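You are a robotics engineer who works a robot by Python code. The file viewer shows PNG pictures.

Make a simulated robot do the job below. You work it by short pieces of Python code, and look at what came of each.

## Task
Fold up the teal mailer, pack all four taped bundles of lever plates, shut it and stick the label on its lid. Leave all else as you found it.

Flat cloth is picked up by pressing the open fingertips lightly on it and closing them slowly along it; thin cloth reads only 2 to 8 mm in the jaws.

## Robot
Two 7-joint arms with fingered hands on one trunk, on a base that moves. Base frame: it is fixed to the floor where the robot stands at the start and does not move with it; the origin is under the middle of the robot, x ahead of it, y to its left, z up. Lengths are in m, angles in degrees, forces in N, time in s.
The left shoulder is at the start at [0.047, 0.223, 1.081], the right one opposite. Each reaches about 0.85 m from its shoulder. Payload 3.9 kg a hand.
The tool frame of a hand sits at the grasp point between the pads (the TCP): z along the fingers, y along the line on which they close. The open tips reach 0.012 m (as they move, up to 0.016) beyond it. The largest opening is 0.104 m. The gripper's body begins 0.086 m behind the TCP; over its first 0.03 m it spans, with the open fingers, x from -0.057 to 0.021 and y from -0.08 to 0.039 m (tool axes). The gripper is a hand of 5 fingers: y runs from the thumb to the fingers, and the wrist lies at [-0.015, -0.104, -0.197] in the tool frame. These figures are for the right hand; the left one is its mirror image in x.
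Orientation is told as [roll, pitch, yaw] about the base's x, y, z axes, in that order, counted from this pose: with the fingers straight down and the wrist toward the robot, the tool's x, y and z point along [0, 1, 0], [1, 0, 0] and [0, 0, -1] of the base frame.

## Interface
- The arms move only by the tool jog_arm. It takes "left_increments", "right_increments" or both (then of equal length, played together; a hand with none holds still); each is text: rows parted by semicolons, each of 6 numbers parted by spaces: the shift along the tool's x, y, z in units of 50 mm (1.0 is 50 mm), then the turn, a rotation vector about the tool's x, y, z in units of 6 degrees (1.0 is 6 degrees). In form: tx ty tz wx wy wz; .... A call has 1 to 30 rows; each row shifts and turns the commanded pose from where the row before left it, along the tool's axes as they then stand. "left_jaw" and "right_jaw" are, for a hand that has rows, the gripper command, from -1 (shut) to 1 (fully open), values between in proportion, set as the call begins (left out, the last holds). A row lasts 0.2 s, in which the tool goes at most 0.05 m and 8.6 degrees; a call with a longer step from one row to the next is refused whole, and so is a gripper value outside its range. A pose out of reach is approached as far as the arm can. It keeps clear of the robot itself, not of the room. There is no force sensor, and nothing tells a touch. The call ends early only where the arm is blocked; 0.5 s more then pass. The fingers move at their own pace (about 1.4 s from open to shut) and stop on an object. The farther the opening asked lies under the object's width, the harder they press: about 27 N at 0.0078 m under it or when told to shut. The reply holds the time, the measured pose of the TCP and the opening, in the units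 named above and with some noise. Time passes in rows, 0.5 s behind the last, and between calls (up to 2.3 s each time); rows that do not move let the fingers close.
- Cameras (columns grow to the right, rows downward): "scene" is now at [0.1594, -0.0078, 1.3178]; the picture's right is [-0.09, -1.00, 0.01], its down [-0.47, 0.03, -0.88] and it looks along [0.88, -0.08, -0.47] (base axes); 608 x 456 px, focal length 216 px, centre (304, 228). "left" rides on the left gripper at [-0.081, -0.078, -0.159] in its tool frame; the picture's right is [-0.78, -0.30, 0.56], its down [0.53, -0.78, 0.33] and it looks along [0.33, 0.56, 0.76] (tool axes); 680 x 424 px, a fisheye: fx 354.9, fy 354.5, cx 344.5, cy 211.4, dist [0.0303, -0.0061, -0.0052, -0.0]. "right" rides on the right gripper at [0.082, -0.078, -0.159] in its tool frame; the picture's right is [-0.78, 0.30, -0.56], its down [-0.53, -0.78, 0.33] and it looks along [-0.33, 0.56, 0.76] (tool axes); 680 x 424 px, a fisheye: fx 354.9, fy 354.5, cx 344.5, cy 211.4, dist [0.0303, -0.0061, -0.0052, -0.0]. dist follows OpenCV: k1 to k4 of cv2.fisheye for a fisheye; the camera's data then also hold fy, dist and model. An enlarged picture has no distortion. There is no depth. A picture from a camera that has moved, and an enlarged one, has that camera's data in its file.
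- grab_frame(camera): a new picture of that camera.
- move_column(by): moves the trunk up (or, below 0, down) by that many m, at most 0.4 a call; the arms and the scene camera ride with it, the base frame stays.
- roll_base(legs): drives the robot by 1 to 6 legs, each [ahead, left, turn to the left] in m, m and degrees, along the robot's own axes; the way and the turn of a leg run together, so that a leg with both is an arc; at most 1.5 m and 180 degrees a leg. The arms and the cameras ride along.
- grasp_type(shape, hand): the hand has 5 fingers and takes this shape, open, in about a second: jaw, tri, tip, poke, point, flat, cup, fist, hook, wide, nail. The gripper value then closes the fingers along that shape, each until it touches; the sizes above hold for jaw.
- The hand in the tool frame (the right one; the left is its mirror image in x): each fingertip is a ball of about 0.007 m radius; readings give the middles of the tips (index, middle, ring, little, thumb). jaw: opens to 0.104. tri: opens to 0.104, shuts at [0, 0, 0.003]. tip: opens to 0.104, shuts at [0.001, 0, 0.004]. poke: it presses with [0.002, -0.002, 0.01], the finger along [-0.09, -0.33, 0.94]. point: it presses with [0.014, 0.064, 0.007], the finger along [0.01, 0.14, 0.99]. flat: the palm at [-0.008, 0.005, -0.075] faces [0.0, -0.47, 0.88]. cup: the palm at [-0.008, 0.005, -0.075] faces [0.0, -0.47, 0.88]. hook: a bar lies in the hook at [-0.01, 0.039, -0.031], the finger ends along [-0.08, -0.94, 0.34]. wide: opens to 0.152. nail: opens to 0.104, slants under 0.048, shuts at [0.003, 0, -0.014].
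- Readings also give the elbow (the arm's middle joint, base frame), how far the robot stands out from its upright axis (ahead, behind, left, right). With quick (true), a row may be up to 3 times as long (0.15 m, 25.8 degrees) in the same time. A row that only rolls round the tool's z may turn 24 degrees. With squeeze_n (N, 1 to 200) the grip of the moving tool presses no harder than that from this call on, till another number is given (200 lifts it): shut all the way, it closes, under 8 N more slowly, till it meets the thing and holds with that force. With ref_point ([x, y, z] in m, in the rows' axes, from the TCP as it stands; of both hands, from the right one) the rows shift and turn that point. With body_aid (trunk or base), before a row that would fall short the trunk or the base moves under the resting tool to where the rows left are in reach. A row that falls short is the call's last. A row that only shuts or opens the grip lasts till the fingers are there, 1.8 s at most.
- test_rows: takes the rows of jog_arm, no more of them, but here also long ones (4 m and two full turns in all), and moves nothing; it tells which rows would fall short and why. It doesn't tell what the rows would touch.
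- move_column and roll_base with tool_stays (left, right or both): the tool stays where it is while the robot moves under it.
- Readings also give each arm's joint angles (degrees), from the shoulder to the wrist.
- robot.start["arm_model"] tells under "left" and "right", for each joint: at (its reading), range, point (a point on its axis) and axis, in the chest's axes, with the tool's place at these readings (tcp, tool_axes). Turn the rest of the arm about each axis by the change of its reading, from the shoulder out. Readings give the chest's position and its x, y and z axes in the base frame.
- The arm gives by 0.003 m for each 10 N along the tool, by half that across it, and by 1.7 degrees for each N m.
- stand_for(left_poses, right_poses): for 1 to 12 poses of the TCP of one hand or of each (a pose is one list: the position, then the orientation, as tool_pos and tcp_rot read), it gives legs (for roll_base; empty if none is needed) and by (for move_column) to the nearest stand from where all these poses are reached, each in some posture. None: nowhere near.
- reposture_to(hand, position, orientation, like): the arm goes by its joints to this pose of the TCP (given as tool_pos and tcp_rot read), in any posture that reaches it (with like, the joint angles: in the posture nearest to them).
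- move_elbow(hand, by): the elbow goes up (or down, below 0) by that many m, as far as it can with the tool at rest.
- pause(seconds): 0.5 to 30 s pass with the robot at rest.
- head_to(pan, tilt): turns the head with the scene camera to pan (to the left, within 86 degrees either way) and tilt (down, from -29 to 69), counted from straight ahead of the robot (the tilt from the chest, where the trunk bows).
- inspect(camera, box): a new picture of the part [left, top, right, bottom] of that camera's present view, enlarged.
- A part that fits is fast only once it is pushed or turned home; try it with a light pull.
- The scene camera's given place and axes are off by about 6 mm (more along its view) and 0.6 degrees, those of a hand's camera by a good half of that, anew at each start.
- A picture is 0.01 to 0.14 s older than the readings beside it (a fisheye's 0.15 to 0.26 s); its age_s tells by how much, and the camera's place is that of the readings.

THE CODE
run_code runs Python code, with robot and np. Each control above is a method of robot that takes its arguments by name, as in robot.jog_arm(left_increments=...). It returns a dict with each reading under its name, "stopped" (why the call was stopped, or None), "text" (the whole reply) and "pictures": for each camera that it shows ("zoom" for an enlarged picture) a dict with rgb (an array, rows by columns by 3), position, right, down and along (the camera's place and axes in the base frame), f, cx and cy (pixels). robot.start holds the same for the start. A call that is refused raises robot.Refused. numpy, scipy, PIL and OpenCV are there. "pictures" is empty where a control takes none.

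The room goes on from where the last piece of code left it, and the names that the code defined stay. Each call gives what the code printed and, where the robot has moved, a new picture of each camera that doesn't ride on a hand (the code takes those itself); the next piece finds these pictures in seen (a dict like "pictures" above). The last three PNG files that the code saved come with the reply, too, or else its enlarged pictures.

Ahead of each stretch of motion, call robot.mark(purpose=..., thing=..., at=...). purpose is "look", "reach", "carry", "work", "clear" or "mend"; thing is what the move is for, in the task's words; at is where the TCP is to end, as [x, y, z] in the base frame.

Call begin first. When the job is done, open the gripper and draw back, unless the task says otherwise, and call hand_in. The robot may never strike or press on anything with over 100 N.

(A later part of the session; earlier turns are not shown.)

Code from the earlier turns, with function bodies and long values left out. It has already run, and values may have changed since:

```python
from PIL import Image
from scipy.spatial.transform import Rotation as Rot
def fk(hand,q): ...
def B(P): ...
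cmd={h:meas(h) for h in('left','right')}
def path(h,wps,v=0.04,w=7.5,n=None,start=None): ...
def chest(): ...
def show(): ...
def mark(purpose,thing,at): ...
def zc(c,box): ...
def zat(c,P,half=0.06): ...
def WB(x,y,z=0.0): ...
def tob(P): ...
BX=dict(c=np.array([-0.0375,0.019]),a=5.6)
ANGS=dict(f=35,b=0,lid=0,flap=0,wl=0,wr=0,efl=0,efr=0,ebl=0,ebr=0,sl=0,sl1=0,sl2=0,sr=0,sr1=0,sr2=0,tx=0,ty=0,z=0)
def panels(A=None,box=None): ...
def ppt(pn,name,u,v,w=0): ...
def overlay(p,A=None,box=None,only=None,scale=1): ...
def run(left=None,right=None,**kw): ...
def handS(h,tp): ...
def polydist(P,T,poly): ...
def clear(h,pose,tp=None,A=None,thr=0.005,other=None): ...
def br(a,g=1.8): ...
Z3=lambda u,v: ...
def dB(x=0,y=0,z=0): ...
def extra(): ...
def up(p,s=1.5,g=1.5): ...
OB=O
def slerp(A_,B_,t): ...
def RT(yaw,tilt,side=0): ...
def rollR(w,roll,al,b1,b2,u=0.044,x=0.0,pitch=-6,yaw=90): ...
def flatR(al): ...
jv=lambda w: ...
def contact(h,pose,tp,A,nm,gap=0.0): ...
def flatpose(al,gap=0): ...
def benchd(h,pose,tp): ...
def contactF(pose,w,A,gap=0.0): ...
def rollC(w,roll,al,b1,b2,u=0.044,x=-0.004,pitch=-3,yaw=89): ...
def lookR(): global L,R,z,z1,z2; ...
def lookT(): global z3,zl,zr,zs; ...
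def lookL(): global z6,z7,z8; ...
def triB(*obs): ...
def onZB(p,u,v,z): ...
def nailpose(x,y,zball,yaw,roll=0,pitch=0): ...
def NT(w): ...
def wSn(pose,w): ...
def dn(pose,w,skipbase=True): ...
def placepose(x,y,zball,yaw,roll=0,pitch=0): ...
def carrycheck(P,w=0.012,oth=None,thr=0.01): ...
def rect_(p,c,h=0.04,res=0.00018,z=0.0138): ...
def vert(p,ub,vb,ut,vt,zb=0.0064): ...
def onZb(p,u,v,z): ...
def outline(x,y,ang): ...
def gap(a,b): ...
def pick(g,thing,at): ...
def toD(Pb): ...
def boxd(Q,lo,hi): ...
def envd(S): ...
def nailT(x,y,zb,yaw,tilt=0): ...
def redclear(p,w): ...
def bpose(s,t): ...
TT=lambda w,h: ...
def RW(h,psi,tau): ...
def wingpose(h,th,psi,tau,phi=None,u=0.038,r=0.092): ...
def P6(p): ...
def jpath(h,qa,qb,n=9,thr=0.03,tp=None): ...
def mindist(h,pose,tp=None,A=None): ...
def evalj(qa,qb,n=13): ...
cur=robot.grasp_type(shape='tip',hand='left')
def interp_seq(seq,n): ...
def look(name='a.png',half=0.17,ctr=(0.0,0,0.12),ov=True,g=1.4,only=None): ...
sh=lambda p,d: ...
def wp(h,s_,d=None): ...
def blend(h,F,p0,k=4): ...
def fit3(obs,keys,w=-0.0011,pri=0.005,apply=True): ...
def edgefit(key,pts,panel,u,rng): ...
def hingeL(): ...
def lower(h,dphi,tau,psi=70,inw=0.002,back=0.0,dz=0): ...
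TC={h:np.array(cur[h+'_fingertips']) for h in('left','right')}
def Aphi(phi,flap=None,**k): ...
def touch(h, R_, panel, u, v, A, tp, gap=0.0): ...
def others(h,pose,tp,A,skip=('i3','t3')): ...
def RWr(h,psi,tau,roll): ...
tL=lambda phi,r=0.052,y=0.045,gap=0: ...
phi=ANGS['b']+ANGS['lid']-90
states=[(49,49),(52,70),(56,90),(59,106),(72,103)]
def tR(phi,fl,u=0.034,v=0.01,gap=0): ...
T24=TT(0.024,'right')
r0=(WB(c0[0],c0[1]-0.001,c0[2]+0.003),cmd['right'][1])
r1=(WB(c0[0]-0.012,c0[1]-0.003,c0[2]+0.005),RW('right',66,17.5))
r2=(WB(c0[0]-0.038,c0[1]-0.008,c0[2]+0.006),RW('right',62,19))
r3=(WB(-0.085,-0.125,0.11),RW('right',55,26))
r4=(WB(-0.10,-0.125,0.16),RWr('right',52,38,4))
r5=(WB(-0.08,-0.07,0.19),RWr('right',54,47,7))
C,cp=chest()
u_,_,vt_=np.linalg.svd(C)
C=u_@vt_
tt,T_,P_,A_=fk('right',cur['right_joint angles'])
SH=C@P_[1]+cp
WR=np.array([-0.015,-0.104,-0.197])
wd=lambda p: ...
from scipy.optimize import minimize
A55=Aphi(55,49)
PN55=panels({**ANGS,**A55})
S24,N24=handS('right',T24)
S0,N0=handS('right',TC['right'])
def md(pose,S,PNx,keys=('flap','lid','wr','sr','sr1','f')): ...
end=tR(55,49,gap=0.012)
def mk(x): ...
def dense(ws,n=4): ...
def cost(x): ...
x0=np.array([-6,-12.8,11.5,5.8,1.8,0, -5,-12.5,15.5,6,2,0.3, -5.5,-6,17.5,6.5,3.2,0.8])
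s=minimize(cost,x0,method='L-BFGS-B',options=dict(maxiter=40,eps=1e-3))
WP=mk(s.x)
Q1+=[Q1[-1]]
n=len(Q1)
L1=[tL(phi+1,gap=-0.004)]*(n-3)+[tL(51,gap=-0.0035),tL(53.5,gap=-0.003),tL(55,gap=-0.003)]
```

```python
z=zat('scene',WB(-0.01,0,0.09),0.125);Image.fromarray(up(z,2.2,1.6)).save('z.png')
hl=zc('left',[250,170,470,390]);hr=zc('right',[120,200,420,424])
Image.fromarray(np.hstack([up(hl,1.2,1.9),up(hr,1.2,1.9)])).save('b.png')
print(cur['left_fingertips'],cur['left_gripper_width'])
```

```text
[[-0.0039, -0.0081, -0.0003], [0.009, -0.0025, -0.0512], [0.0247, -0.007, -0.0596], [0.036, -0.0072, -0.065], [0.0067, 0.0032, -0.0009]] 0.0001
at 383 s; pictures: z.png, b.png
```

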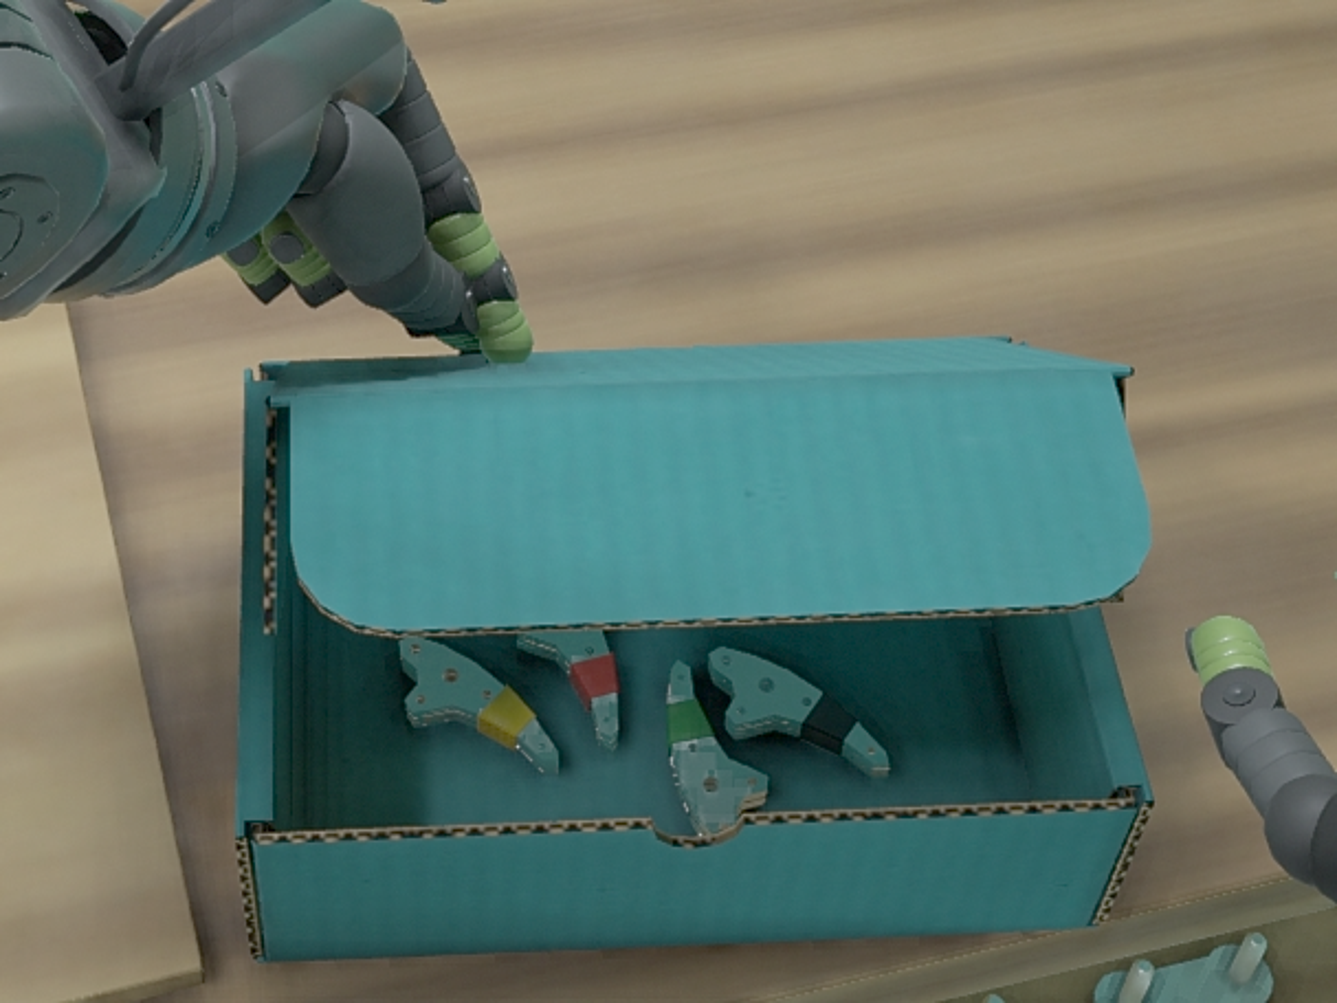

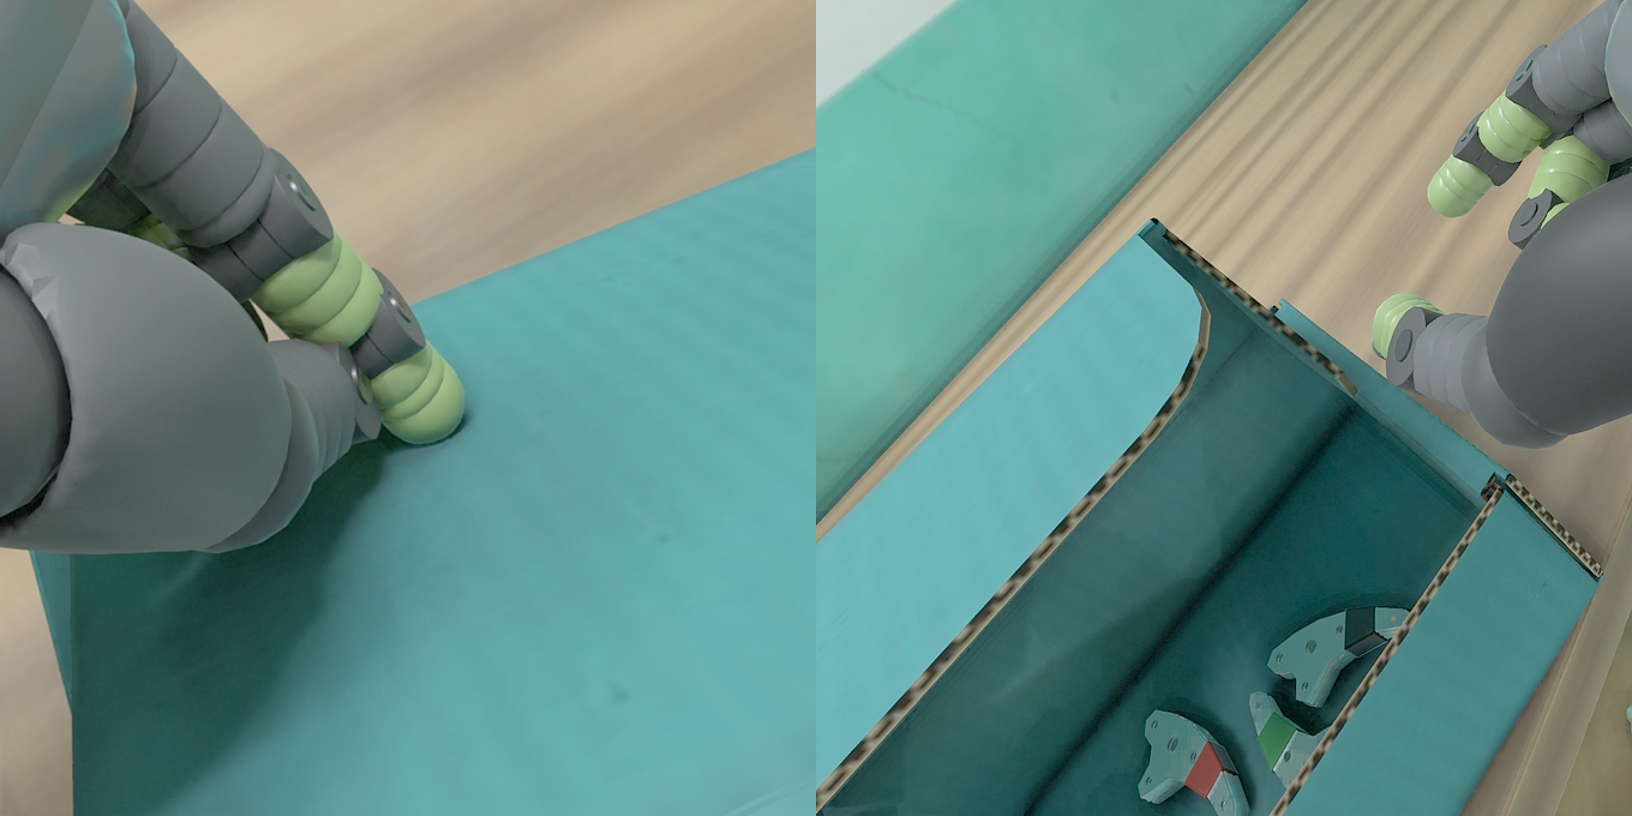

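```python
obs=OB(z,2.2,[(268,402,'lid',0.133,0.097),(1132,371,'lid',0.133,-0.097),(262,367,'b',0.0645,0.1045),(1010,340,'b',0.0645,-0.1045),(256,838,'f',0.0645,-0.1045),(653,825,'f',0.0645,-0.0112),(745,820,'f',0.0645,0.0112),(1138,802,'f',0.0645,0.1045),(262,958,'f',-0.001,-0.1045),(1094,924,'f',-0.001,0.1045),(355,627,'flap',0.0595,0.072),(1080,606,'flap',0.0595,-0.072),(269,630,'wl',0.055,-0.108),(1119,598,'wr',0.055,0.108)])
obs+=OB(hr,1.2,[(1154-816,222,'lid',0.133,-0.097),(1497-816,490,'f',0.0645,0.1045),(1355-816,392,'wr',0.055,0.108)])
fit3(obs,['lid','b','flap','f','wl','wr','ty'],pri=0.05);phi=ANGS['b']+ANGS['lid']-90;print(BX,phi)
pn=panels();T=np.linalg.inv(pn['lid'][0]);print([(T@np.r_[p_,1])[:3].round(4) for p_ in (np.array(cur['left_fingertips'])[[0,4]]@cmd['left'][1].T+cmd['left'][0])],tob(cmd['left'][0]))
print([tob(ppt(pn,'wl',u,-r)).round(4) for u,r in[(0.012,0.005),(0.024,0.014),(0.036,0.028),(0.055,0.06),(0.055,0.108)]])
print('corners',[B(WB(x,y)).round(3) for x,y in((-0.0707,-0.109),(-0.0707,0.109),(0.0707,0.109))])
z2=zat('scene',WB(0,0,0.09),0.125);Image.fromarray(overlay({**z2,'rgb':br(z2['rgb'],1.4)},scale=2)).save('z.png')
```

```text
shift [-11.3   4.8   2.4] {'lid': 46.578, 'b': 88.901, 'flap': 46.83, 'f': 84.727, 'wl': 89.457, 'wr': 88.747, 'ty': 3.248} res [0.8 1.4 0.7 1.1 1.6 1.1 0.2 1.1 0.7 2.3 5.6 0.5 1.1 2.6 1.4 1.1 4.7]
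{'c': array([-0.097 ,  0.1321]), 'a': np.float64(-11.634271812535992)} 45.47890839519451
[array([ 0.0522,  0.0398, -0.0078]), array([ 0.0399,  0.0483, -0.012 ])] [0.052  0.0424 0.1034]
[array([0.061 , 0.0971, 0.0583]), array([0.0461, 0.0972, 0.0569]), array([0.0278, 0.0973, 0.0592]), array([-0.0078,  0.0975,  0.0701]), array([-0.04  ,  0.0975,  0.1056])]
corners [array([-0.188,  0.04 ,  0.   ]), array([-0.144,  0.253,  0.   ]), array([-0.006,  0.225,  0.   ])]
at 385 s; pictures: z.png
```

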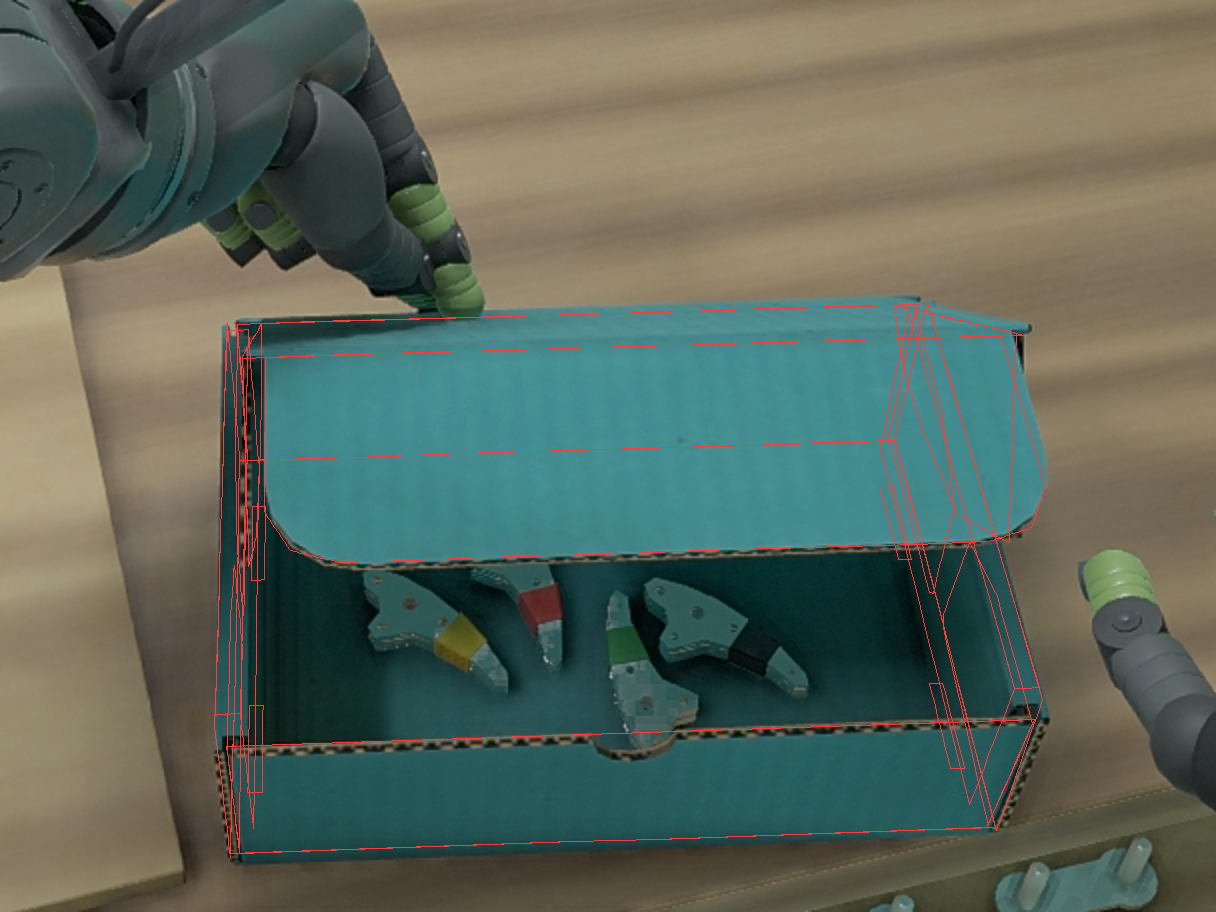

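```python
ANGS.update(ty=0,f=88.8)
fit3(obs,['lid','b','flap','wl','wr'],pri=0.05);phi=ANGS['b']+ANGS['lid']-90;print(BX,phi)
pn=panels();T=np.linalg.inv(pn['lid'][0]);print([(T@np.r_[p_,1])[:3].round(4) for p_ in (np.array(cur['left_fingertips'])[[0,4]]@cmd['left'][1].T+cmd['left'][0])],tob(cmd['left'][0]))
print([tob(ppt(pn,'wl',u,-r)).round(4) for u,r in[(0.012,0.005),(0.024,0.014),(0.036,0.028),(0.055,0.06),(0.055,0.108)]])
print('corners',[B(WB(x,y)).round(3) for x,y in((-0.0707,-0.109),(-0.0707,0.109),(0.0707,0.109))])
z2=zat('scene',WB(0,0,0.09),0.125);Image.fromarray(overlay({**z2,'rgb':br(z2['rgb'],1.4)},scale=2)).save('z.png')
Image.fromarray(overlay({**z,'rgb':br(z['rgb'],1.4)},scale=2)).save('a.png')
```

```text
shift [ 1.4 -0.3  0.1] {'lid': 44.187, 'b': 88.697, 'flap': 45.159, 'wl': 89.631, 'wr': 89.275} res [0.8 1.3 1.8 0.5 1.4 1.6 0.8 1.4 0.7 3.4 5.6 1.  1.6 2.8 0.8 0.9 5.2]
{'c': array([-0.0955,  0.1318]), 'a': np.float64(-11.58391600569564)} 42.88359360191521
[array([ 0.0479,  0.0397, -0.007 ]), array([ 0.0355,  0.0482, -0.0111])] [0.0506 0.0423 0.1034]
[array([0.0578, 0.0971, 0.0622]), array([0.0429, 0.0972, 0.0606]), array([0.0245, 0.0972, 0.0627]), array([-0.0112,  0.0974,  0.0732]), array([-0.0438,  0.0974,  0.1084])]
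corners [array([-0.187,  0.039,  0.   ]), array([-0.143,  0.253,  0.   ]), array([-0.004,  0.224,  0.   ])]
at 387 s; pictures: z.png, a.png
```

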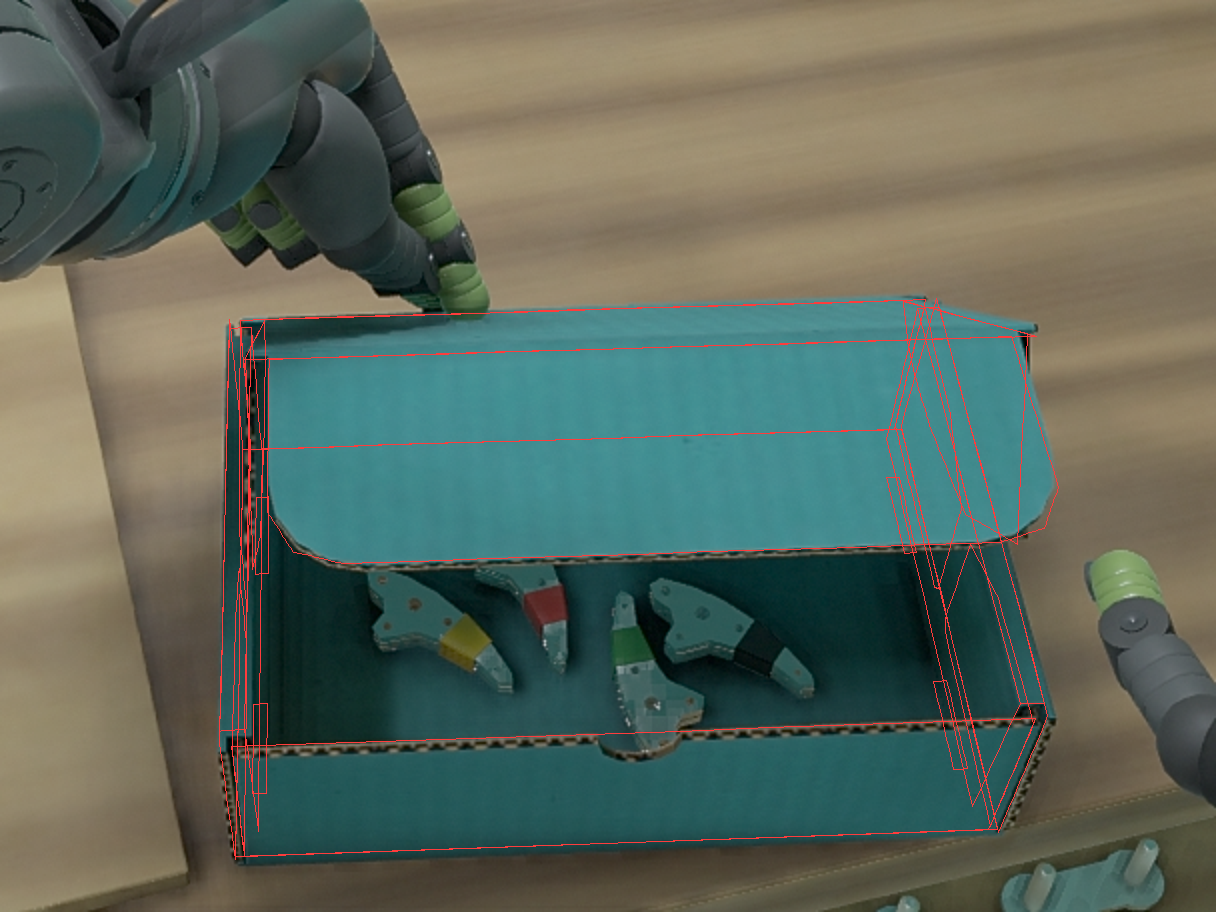

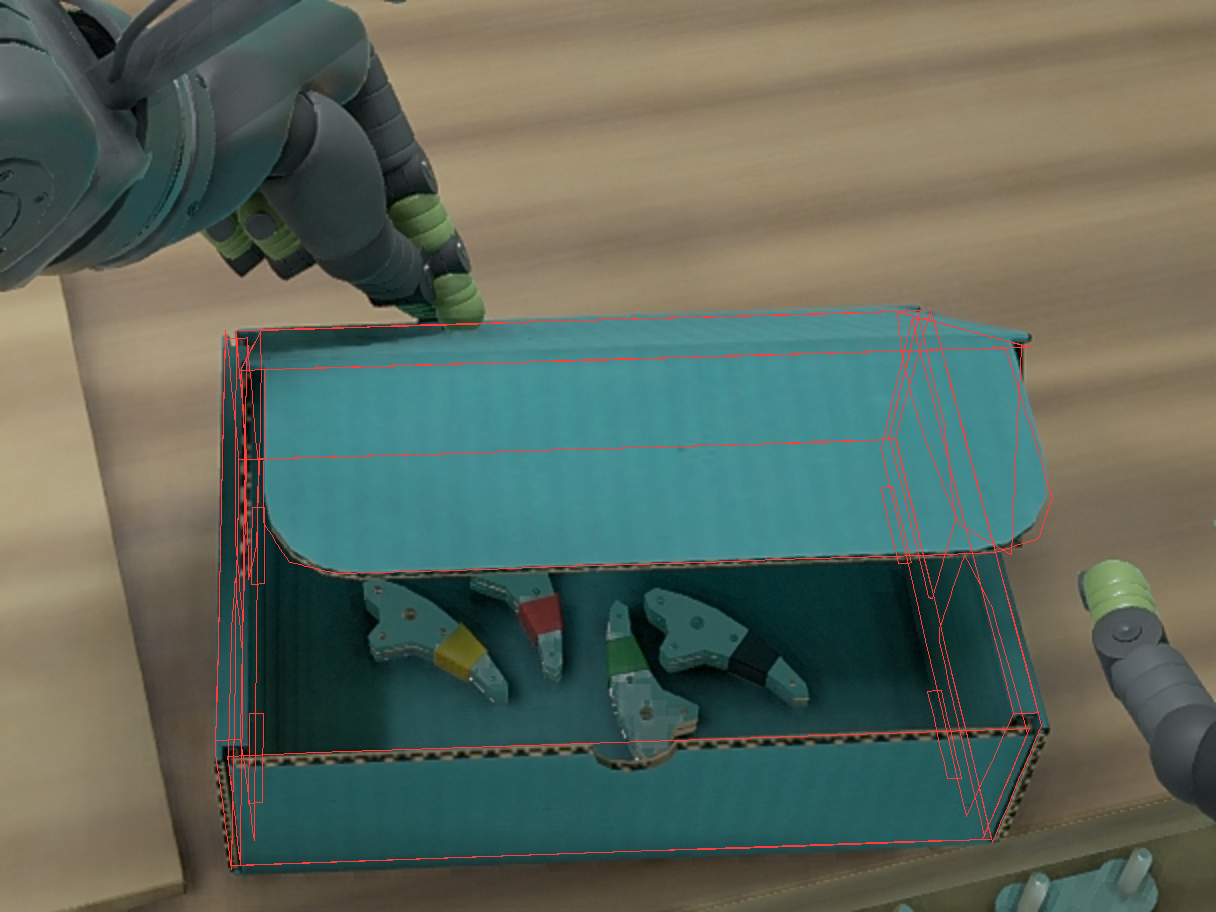

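```python
ANGS['flap']=46
H0,HA=hingeL();ballL=cmd['left'][0]+cmd['left'][1]@np.array(cur['left_fingertips'][0]);L00=cmd['left'];phiL=phi
def arcL(ph,press=0.0,dX=0.0):
    d=np.radians(ph-phiL);pn_=panels({**ANGS,**Aphi(ph)});T=pn_['lid'][0]
    P=H0+Rot.from_rotvec(HA*d).as_matrix()@(ballL-H0)-T[:3,0]*0.007*d+T[:3,2]*press+dB(dX,0,0)
    return (L00[0]+P-ballL,L00[1])
print([tob(arcL(a_)[0]).round(4) for a_ in(43,48,54,60,72,90)])
A55=Aphi(52,46);PN55=panels({**ANGS,**A55})
T4=TT(0.004,'right');T4[1:4]=np.array([[-0.0085,-0.003,-0.052],[-0.025,-0.006,-0.06],[-0.036,-0.007,-0.066]]);TC['right']=T4;S0,N0=handS('right',T4)
RF0=RWr('right',68,42,10);RF1=RWr('right',62,40,8)
end=tR(52,46,gap=0.012);r2=cmd['right'];print(tob(r2[0]),tob(end[0]),wd(end))
def mk(x): return [(WB(*(x[i:i+3]*0.01)),RWr('right',*(x[i+3:i+6]*10))) for i in(0,6)]
def cost(x):
    ws=[r2]+mk(x)+[end];D=dense(ws,4);c=0
    for i,p_ in enumerate(D):
        c+=max(0,0.247-wd(p_))**2*2e4+max(0,0.012-md(p_,S0,PN55))**2*1e5
    for a,b in zip(ws[:-1],ws[1:]): c+=(np.linalg.norm(a[0]-b[0])/0.1)**2*0.5+(Rot.from_matrix(a[1].T@b[1]).magnitude()/0.6)**2*0.5
    return c
s=minimize(cost,np.array([-5.6,-12.5,16.5,7.4,2,1.2, -6,-6,17,7.4,3,1.4]),method='L-BFGS-B',options=dict(maxiter=40,eps=1e-3));print(s.fun,s.x.reshape(2,6).round(2))
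for p_ in dense([r2]+mk(s.x)+[end],4): print(tob(p_[0]).round(3),round(wd(p_),3),round(md(p_,S0,PN55)*1000))
WP=mk(s.x);Q1=path('right',[WP[0]],n=5)
L1=[arcL(45,0.0005),arcL(48,0.001),arcL(51,0.0015),arcL(53.5,0.0015),arcL(54.5,0.0015)]
mark('work','lid of the teal mailer',L1[-1][0])
run(left=L1,right=Q1,right_jaw=jv(0.004),quiet=True)
ANGS['lid']=54+90-ANGS['b']
pl,pr,z=look(only=['lid','wl','wr','flap','f','b','sl1','sr1'],half=0.15,ctr=(0,0,0.1));show();print(extra(),cur['left_fingertips'])
```

```text
[array([0.0505, 0.0423, 0.1034]), array([0.0476, 0.0423, 0.1004]), array([0.0445, 0.0423, 0.0966]), array([0.0419, 0.0423, 0.0926]), array([0.038 , 0.0423, 0.084 ]), array([0.0359, 0.0423, 0.0706])]
[-0.0557 -0.1375  0.1223] [-0.0692  0.0013  0.168 ] 0.25451038264036174
0.6311405605524552 [[ -5.37 -11.15  16.96   7.77   1.94   1.24]
 [ -5.82  -5.18  17.16   7.56   2.86   1.33]]
[-0.055 -0.131  0.134] 0.256 19
[-0.055 -0.125  0.146] 0.252 12
[-0.054 -0.118  0.158] 0.249 12
[-0.054 -0.111  0.17 ] 0.248 15
[-0.055 -0.097  0.17 ] 0.247 12
[-0.056 -0.082  0.171] 0.247 13
[-0.057 -0.067  0.171] 0.249 13
[-0.058 -0.052  0.172] 0.251 14
[-0.061 -0.039  0.171] 0.25 13
[-0.064 -0.025  0.17 ] 0.25 13
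[-0.066 -0.012  0.169] 0.251 12
[-0.069  0.001  0.168] 0.255 12
left B [-0.0423  0.1638  0.0954] err mm [ 2.2 -0.7  0.3] deg 0.3 w 0.0001 q [60.4, 20.4, -71.1, 95.4, 46.1, -57.6, 73.6] elb [-0.2   0.58  0.23]
right B [-0.1699  0.0334  0.1706] err mm [ 0.6 -0.   1. ] deg 0.2 w 0.0031 q [-18.5, 13.2, -26.9, 141.7, -65.8, -69.3, 124.7] elb [-0.62  0.01  0.07]
['time_s: 388.8'] [[-0.0039, -0.0081, -0.0003], [0.009, -0.0025, -0.0512], [0.0247, -0.007, -0.0596], [0.036, -0.0072, -0.065], [0.0078, 0.0037, 0.0001]]
at 389 s; pictures: scene, a.png, z.png
```

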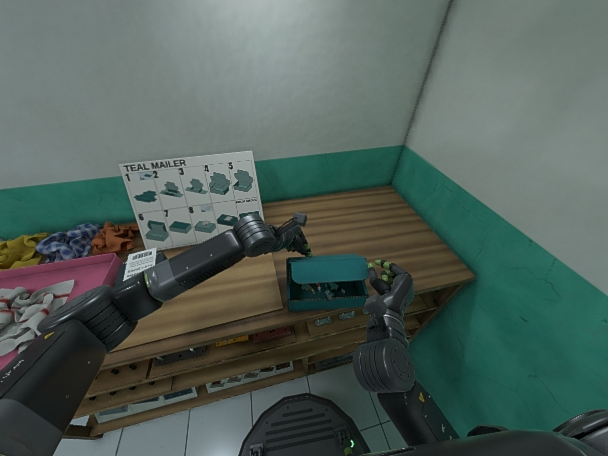

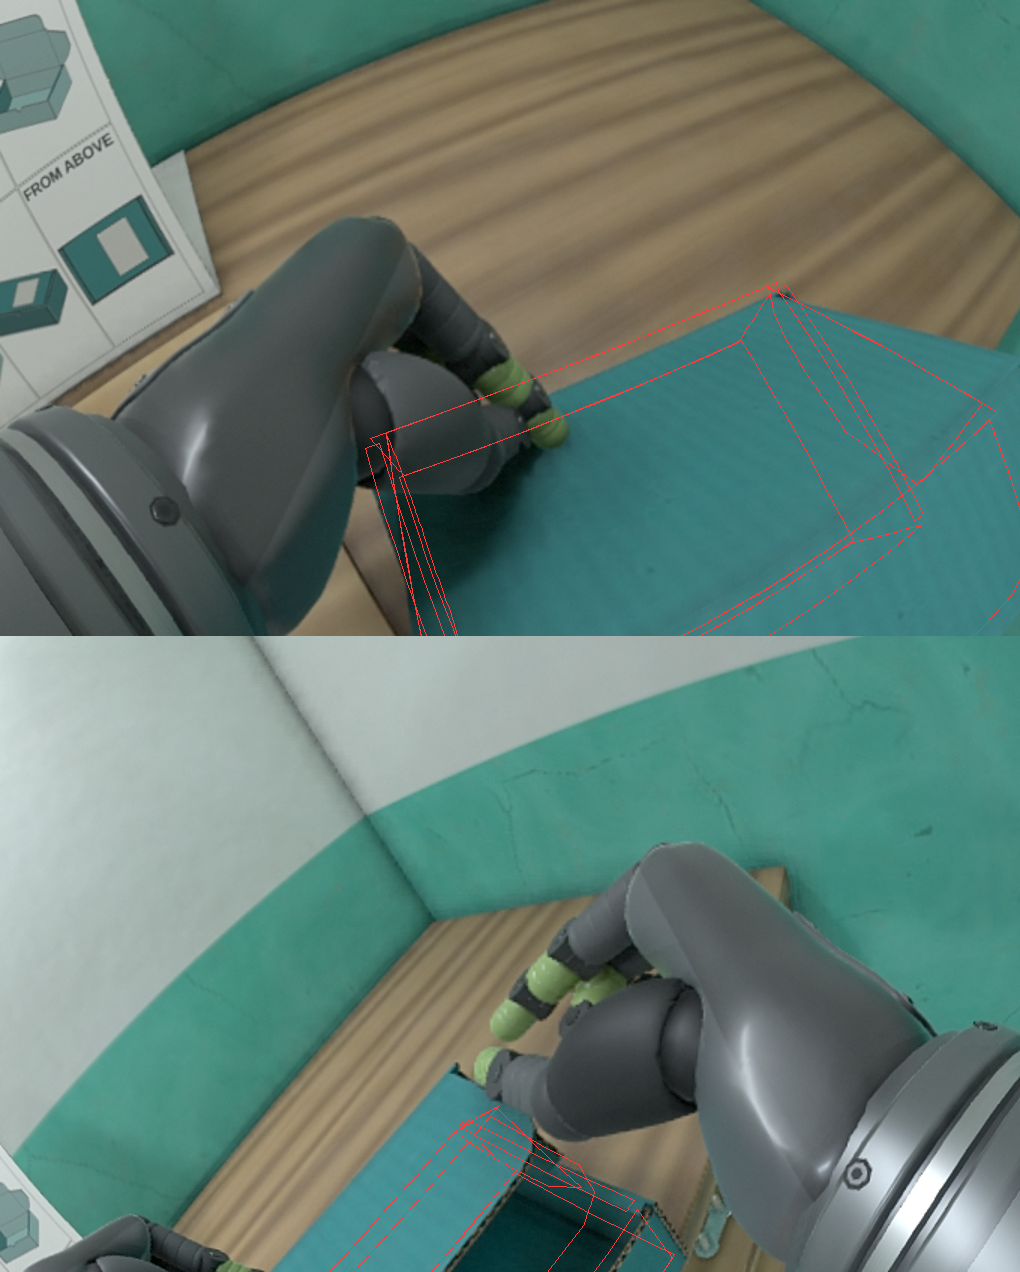

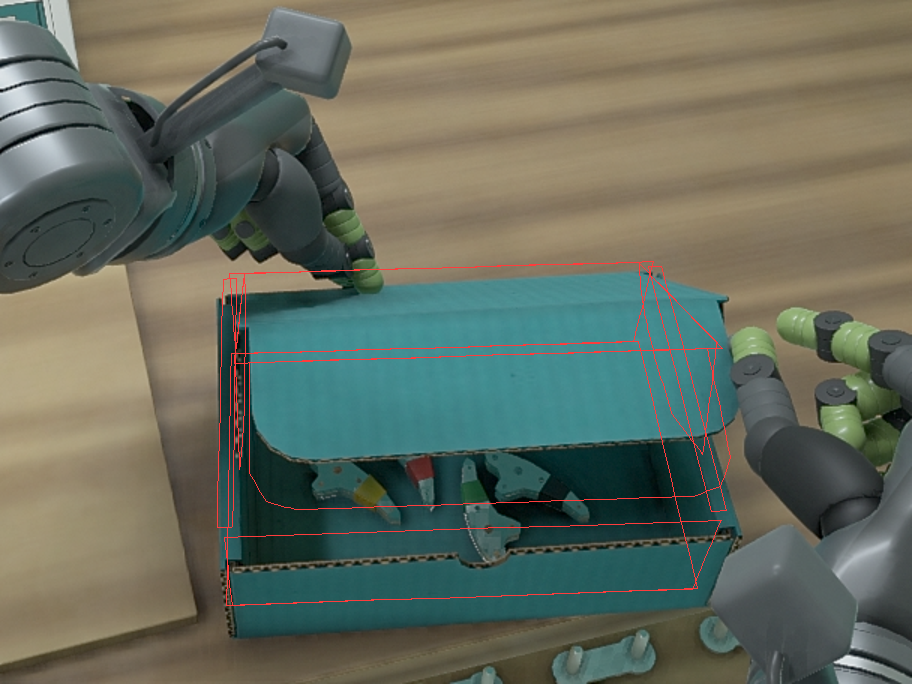

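```python
z=zat('scene',WB(-0.01,0,0.09),0.125);Image.fromarray(up(z,2.2,1.6)).save('z.png')
hr=zc('right',[150,230,480,424]);Image.fromarray(up(hr,1.5,1.9)).save('b.png')
```

```text
at 392 s; pictures: z.png, b.png
```

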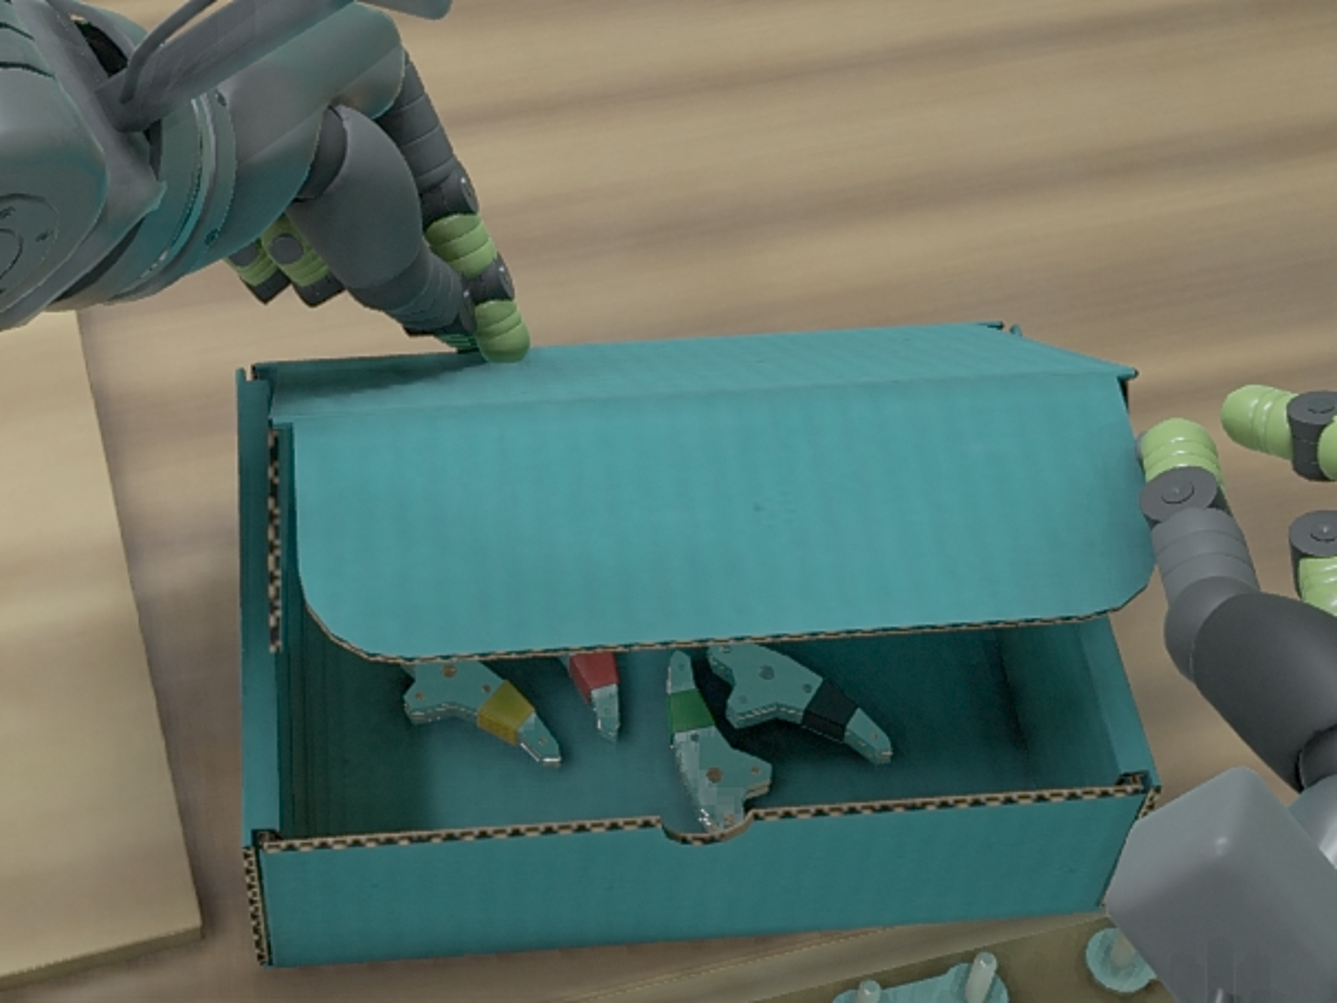

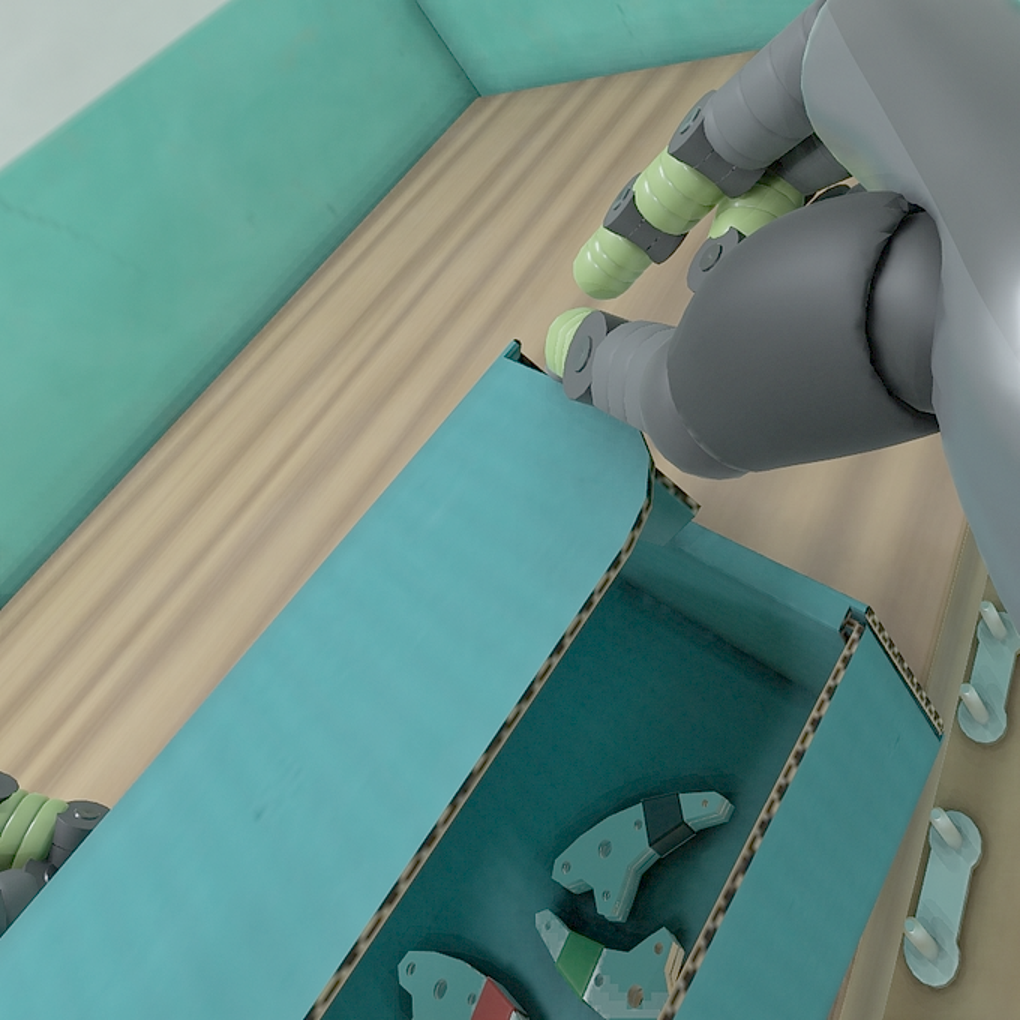

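```python
obs=OB(z,2.2,[(272,420,'lid',0.133,0.097),(1136,372,'lid',0.133,-0.097),(255,368,'b',0.0645,0.1045),(1002,325,'b',0.0645,-0.1045),(263,847,'f',0.0645,-0.1045),(661,822,'f',0.0645,-0.0112),(753,816,'f',0.0645,0.0112),(1145,790,'f',0.0645,0.1045),(272,963,'f',-0.001,-0.1045),(1100,911,'f',-0.001,0.1045),(365,655,'flap',0.0595,0.074),(1108,614,'flap',0.0595,-0.074),(274,650,'wl',0.055,-0.108)])
obs+=OB(hr,1.5,[(515,344,'lid',0.133,-0.097),(857,626,'f',0.0645,0.1045),(696,510,'wr',0.055,0.108)])
fit3(obs,['lid','b','flap','wl','wr'],pri=0.05);phi=ANGS['b']+ANGS['lid']-90;print(BX,phi)
pn=panels();T=np.linalg.inv(pn['lid'][0]);print([(T@np.r_[p_,1])[:3].round(4) for p_ in (np.array(cur['left_fingertips'])[[0,4]]@cmd['left'][1].T+cmd['left'][0])],tob(cmd['left'][0]))
print('corners',[B(WB(x,y)).round(3) for x,y in((-0.0707,-0.109),(-0.0707,0.109),(0.0707,0.109))])
fl0=ANGS['flap'];PN55=panels()
print(clear('right',cmd['right'],cur['right_fingertips'],thr=0.015),tob(cmd['right'][0]),wd(cmd['right']),cur['right_fingertips'])
T4=np.array(cur['right_fingertips']);TC['right']=T4;S0,N0=handS('right',T4)
RF0=RWr('right',72,42,10);RF1=RWr('right',62,40,8)
def tR(phi,fl,u=0.034,v=0.015,gap=0):
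    f=np.clip((fl-46)/(100-46),0,1);return touch('right',slerp(RF0,RF1,f),'flap',u,v,Aphi(phi,fl),TC['right'],gap)
end=tR(phi,fl0,gap=0.010);r2=cmd['right'];print(tob(end[0]),wd(end),md(end,S0,PN55))
def cost(x):
    ws=[r2]+mk(x)+[end];D=dense(ws,4);c=0
    for i,p_ in enumerate(D):
        c+=max(0,0.247-wd(p_))**2*3e4+max(0,0.010-md(p_,S0,PN55))**2*2e5
    for a,b in zip(ws[:-1],ws[1:]): c+=(np.linalg.norm(a[0]-b[0])/0.1)**2*0.5+(Rot.from_matrix(a[1].T@b[1]).magnitude()/0.6)**2*0.5
    return c
s=minimize(cost,np.array([-4,-11.5,18.5,7.8,2,1.2, -5,-5,18.5,7.8,3,1.4]),method='L-BFGS-B',options=dict(maxiter=50,eps=1e-3));print(s.fun,s.x.reshape(2,6).round(2))
for p_ in dense([r2]+mk(s.x)+[end],4): print(tob(p_[0]).round(3),round(wd(p_),3),round(md(p_,S0,PN55)*1000))
WP=mk(s.x);Q2=path('right',WP+[end],v=0.025)
run(right=Q2+[tR(*s_) for s_ in[(phi,fl0),(47,65),(49,85),(53,100),(58,106),(72,103)]],test=True)
```

```text
shift [-9.6  1.8  1.8] {'lid': 42.615, 'b': 90.18, 'flap': 48.719, 'wl': 89.435, 'wr': 90.204} res [1.3 1.  1.2 0.2 0.8 0.9 0.5 0.7 0.5 2.9 4.4 0.4 0.4 1.1 2.1 1.5]
{'c': array([-0.1052,  0.1336]), 'a': np.float64(-9.751792148372418)} 42.794241325941755
[array([ 0.038 ,  0.0384, -0.0053]), array([ 0.0241,  0.0469, -0.0089])] [0.0545 0.0407 0.0951]
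corners [array([-0.193,  0.038,  0.   ]), array([-0.156,  0.253,  0.   ]), array([-0.017,  0.229,  0.   ])]
['flap-t2 -1', 'flap-t3 -1'] [-0.0474 -0.1098  0.1696] 0.24771228912263532 [[0.0006, 0.0092, 0.0044], [-0.0093, -0.0039, -0.0472], [-0.0248, -0.0077, -0.0545], [-0.036, -0.0076, -0.0624], [-0.0002, -0.0098, 0.0028]]
[-0.0543  0.0056  0.1859] 0.2566292417818817 0.010000000000000082
0.775210037586143 [[ -3.03 -11.64  21.99   8.85   1.71   1.74]
 [ -4.05  -5.45  20.17   8.19   2.92   1.55]]
[-0.043 -0.111  0.182] 0.247 10
[-0.039 -0.113  0.195] 0.247 21
[-0.035 -0.115  0.207] 0.248 33
[-0.03  -0.116  0.22 ] 0.249 45
[-0.033 -0.101  0.215] 0.248 38
[-0.035 -0.085  0.211] 0.247 33
[-0.038 -0.07   0.206] 0.247 29
[-0.041 -0.054  0.202] 0.249 25
[-0.044 -0.039  0.198] 0.249 21
[-0.047 -0.024  0.194] 0.25 17
[-0.051 -0.009  0.19 ] 0.253 14
[-0.054  0.006  0.186] 0.257 10
right n 15 end q [-17.   5. -41. 133. -59. -74. 108.] maxerr 0.0000 q6min -92.0 elbow Y min 0.018 z min 0.059
every row is in reach
right fingertips at the last pose, as now bent (base frame): [[0.542, 0.158, 0.877], [0.497, 0.142, 0.901], [0.483, 0.133, 0.894], [0.473, 0.126, 0.89], [0.529, 0.172, 0.875]]
at 394 s; pictures: scene
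```

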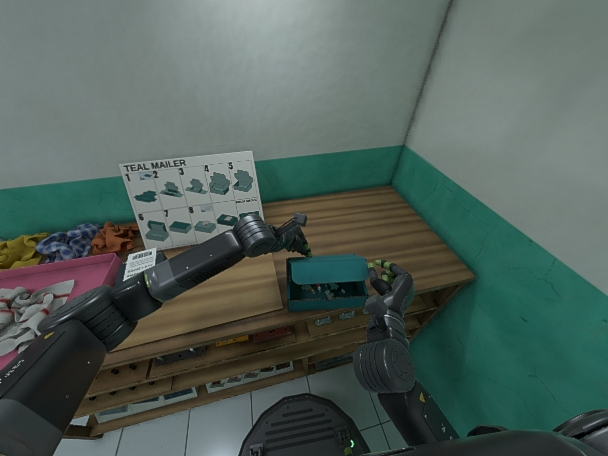

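```python
def cost(x):
    ws=[r2]+mk(x)+[end];D=dense(ws,4);c=0
    for i,p_ in enumerate(D):
        c+=max(0,0.2445-wd(p_))**2*3e4+max(0,(0.007 if i==0 else 0.011)-md(p_,S0,PN55))**2*2e5
    for a,b in zip(ws[:-1],ws[1:]): c+=(np.linalg.norm(a[0]-b[0])/0.07)**2*0.5+(Rot.from_matrix(a[1].T@b[1]).magnitude()/0.6)**2*0.5
    return c
s=minimize(cost,np.array([-3.8,-11.2,19.5,8.0,2,1.3, -4.5,-5,19.3,7.8,3,1.4]),method='L-BFGS-B',options=dict(maxiter=50,eps=1e-3));print(s.fun,s.x.reshape(2,6).round(2))
WP=mk(s.x);Q2=path('right',WP+[end],v=[0.016,0.028,0.028])
print([(round(wd(p_),3),round(md(p_,S0,PN55)*1000)) for p_ in Q2])
Q3=[tR(phi,fl0,gap=0.001)]+[tR(phi+dp,fl,gap=g) for dp,fl,g in((0.3,58,0),(0.6,70,-0.0005),(1,82,-0.001),(1.3,93,-0.001),(1.5,101,-0.0015),(1.5,105,-0.0015))]
print([tob(p_[0]).round(3) for p_ in Q3],[others('right',Q3[-1],TC['right'],Aphi(44.5,105))])
run(right=Q2+Q3,test=True)
```

```text
1.1647045539260996 [[-4.46 -6.56 22.27  8.51  2.08  1.4 ]
 [-4.98 -2.99 20.4   7.9   3.14  1.28]]
[(np.float64(0.24), 9), (np.float64(0.231), 26), (np.float64(0.231), 38), (np.float64(0.237), 40), (np.float64(0.248), 40), (np.float64(0.246), 38), (np.float64(0.249), 25), (np.float64(0.253), 15), (np.float64(0.257), 10)]
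[array([-0.054,  0.006,  0.177]), array([-0.065,  0.022,  0.168]), array([-0.065,  0.022,  0.159]), array([-0.064,  0.021,  0.151]), array([-0.062,  0.021,  0.144]), array([-0.059,  0.021,  0.14 ]), array([-0.057,  0.021,  0.138])] [(np.float64(0.013004341733661402), 'flap-i2')]
right n 16 end q [ -8.   0. -41. 138. -54. -84.  96.] maxerr 0.0074 q6min -94.0 elbow Y min 0.018 z min 0.058
right hand would fall short: row 2 (row 2: joint 4 at its end (1 is at the shoulder); short by 0.011 m and 1.0 degrees; another posture of the arm reaches the last pose; with body_aid the robot looks for a place from which the rows are in reach)
right fingertips at the last pose, as now bent (base frame): [[0.564, 0.16, 0.939], [0.519, 0.144, 0.963], [0.504, 0.135, 0.956], [0.494, 0.128, 0.952], [0.551, 0.174, 0.937]]
at 397 s; pictures: scene
```

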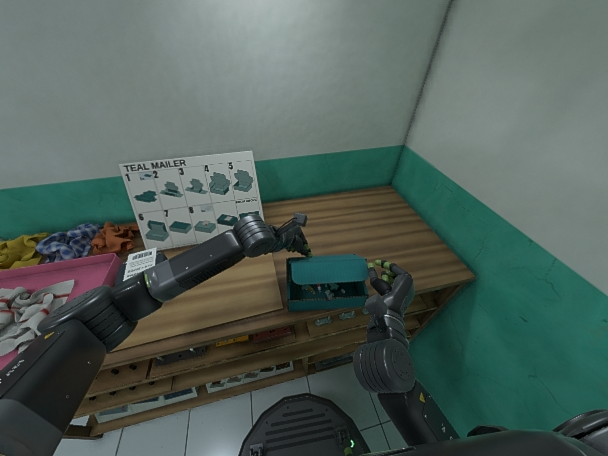

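```python
def tR(phi,fl,u=0.034,y=0.014,gap=0):
    f=np.clip((fl-46)/(100-46),0,1);p_,R_=touch('right',slerp(RF0,RF1,f),'flap',u,0,Aphi(phi,fl),TC['right'],gap)
    return (p_+dB(0,y-tob(p_)[1],0),R_)
end=tR(phi,fl0,gap=0.009)
ws=[r2,(WB(-0.040,-0.112,0.183),RWr('right',79,19,13)),(WB(-0.032,-0.10,0.197),RWr('right',80,21,14)),(WB(-0.034,-0.072,0.198),RWr('right',79,26,14)),(WB(-0.040,-0.042,0.195),RWr('right',77,32,13)),(WB(-0.047,-0.012,0.19),RWr('right',74,38,11)),end]
Q2=ws[1:]
print([(round(float(wd(p_)),3),round(md(p_,S0,PN55)*1000)) for p_ in dense(ws,2)])
Q3=[tR(phi,fl0,gap=0.001)]+[tR(phi+dp,fl,gap=g) for dp,fl,g in((0.3,58,0),(0.6,70,-0.0005),(1,82,-0.001),(1.3,93,-0.001),(1.5,101,-0.0015),(1.5,105,-0.0015))]
print([tob(p_[0]).round(3) for p_ in Q3])
run(right=Q2+Q3,test=True)
```

```text
[(0.245, 5), (0.242, 11), (0.241, 14), (0.24, 20), (0.24, 21), (0.241, 20), (0.242, 20), (0.245, 18), (0.248, 16), (0.253, 14), (0.258, 11), (0.263, 9)]
[array([-0.054,  0.014,  0.177]), array([-0.065,  0.014,  0.168]), array([-0.065,  0.014,  0.159]), array([-0.064,  0.014,  0.151]), array([-0.062,  0.014,  0.144]), array([-0.059,  0.014,  0.14 ]), array([-0.057,  0.014,  0.138])]
right n 13 end q [ -8.   1. -39. 139. -53. -83.  95.] maxerr 0.0002 q6min -94.0 elbow Y min 0.007 z min 0.058
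every row is in reach
right fingertips at the last pose, as now bent (base frame): [[0.564, 0.154, 0.939], [0.519, 0.137, 0.963], [0.505, 0.129, 0.956], [0.495, 0.121, 0.952], [0.551, 0.168, 0.937]]
at 399 s; pictures: scene
```

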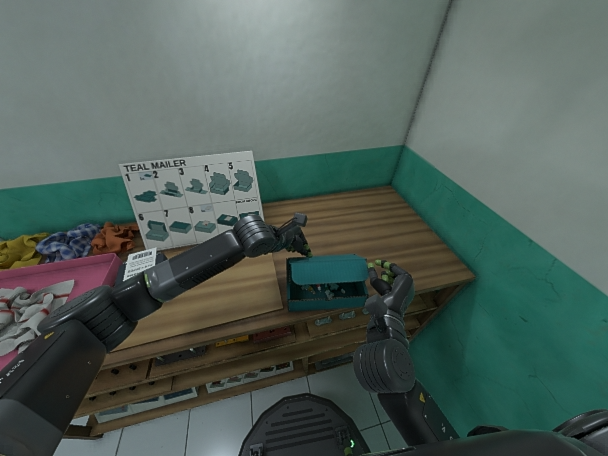

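```python
def tR(phi,fl,u=0.034,y=0.014,gap=0,dX=0):
    f=np.clip((fl-46)/(100-46),0,1);R_=slerp(RF0,RF1,f)
    T=panels({**ANGS,**Aphi(phi,fl)})['flap'][0];n=-T[:3,2];P=(T@np.array([u,y,-0.0022,1]))[:3]
    b=TC['right'][[0,4]]@R_.T;m=b.mean(0)
    return (P-m+n*(0.007+gap+m@n-(b@n).min())+dB(dX,0,0),R_)
end=tR(phi,fl0,gap=0.009);Q2=ws[1:-1]+[end]
Q3=[tR(phi,fl0,gap=0.001)]+[tR(phi+dp,fl,gap=g) for dp,fl,g in((0.3,58,0),(0.6,70,-0.0005),(1,82,-0.001),(1.3,93,-0.001),(1.5,101,-0.0015),(1.5,105,-0.0015))]
print([tob(p_[0]).round(3) for p_ in [end]+Q3],[round(float(wd(p_)),3) for p_ in [end]+Q3])
mark('work','tuck flap of the mailer',Q3[-1][0])
run(right=Q2+Q3,quiet=True)
ANGS.update(Aphi(phi+1.5,105))
pl,pr,z=look(only=['lid','wl','wr','flap','f','b','sl1','sr1'],half=0.15,ctr=(0,0,0.1));show();print(extra(),cur['right_fingertips'])
```

```text
[array([-0.059,  0.013,  0.185]), array([-0.059,  0.013,  0.177]), array([-0.06 ,  0.013,  0.169]), array([-0.061,  0.013,  0.161]), array([-0.06 ,  0.013,  0.154]), array([-0.058,  0.012,  0.148]), array([-0.056,  0.012,  0.143]), array([-0.055,  0.012,  0.141])] [0.259, 0.263, 0.26, 0.257, 0.256, 0.255, 0.256, 0.258]
left B [-0.0429  0.1645  0.095 ] err mm [ 1.7 -0.  -0.1] deg 0.3 w 0.0001 q [60.2, 20.4, -71.3, 95.4, 45.9, -57.6, 73.7] elb [-0.2   0.59  0.23]
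right B [-0.1592  0.1548  0.1418] err mm [-2.  -0.3  0.6] deg 0.4 w 0.0026 q [0.8, 10.3, -46.4, 140.1, -49.5, -94.7, 103.7] elb [-0.51  0.03  0.06]
['time_s: 401.8'] [[0.0021, 0.0059, 0.0026], [-0.0093, -0.0039, -0.0472], [-0.0248, -0.0077, -0.0545], [-0.036, -0.0076, -0.0624], [-0.0002, -0.0098, 0.0028]]
at 402 s; pictures: scene, a.png, z.png
```

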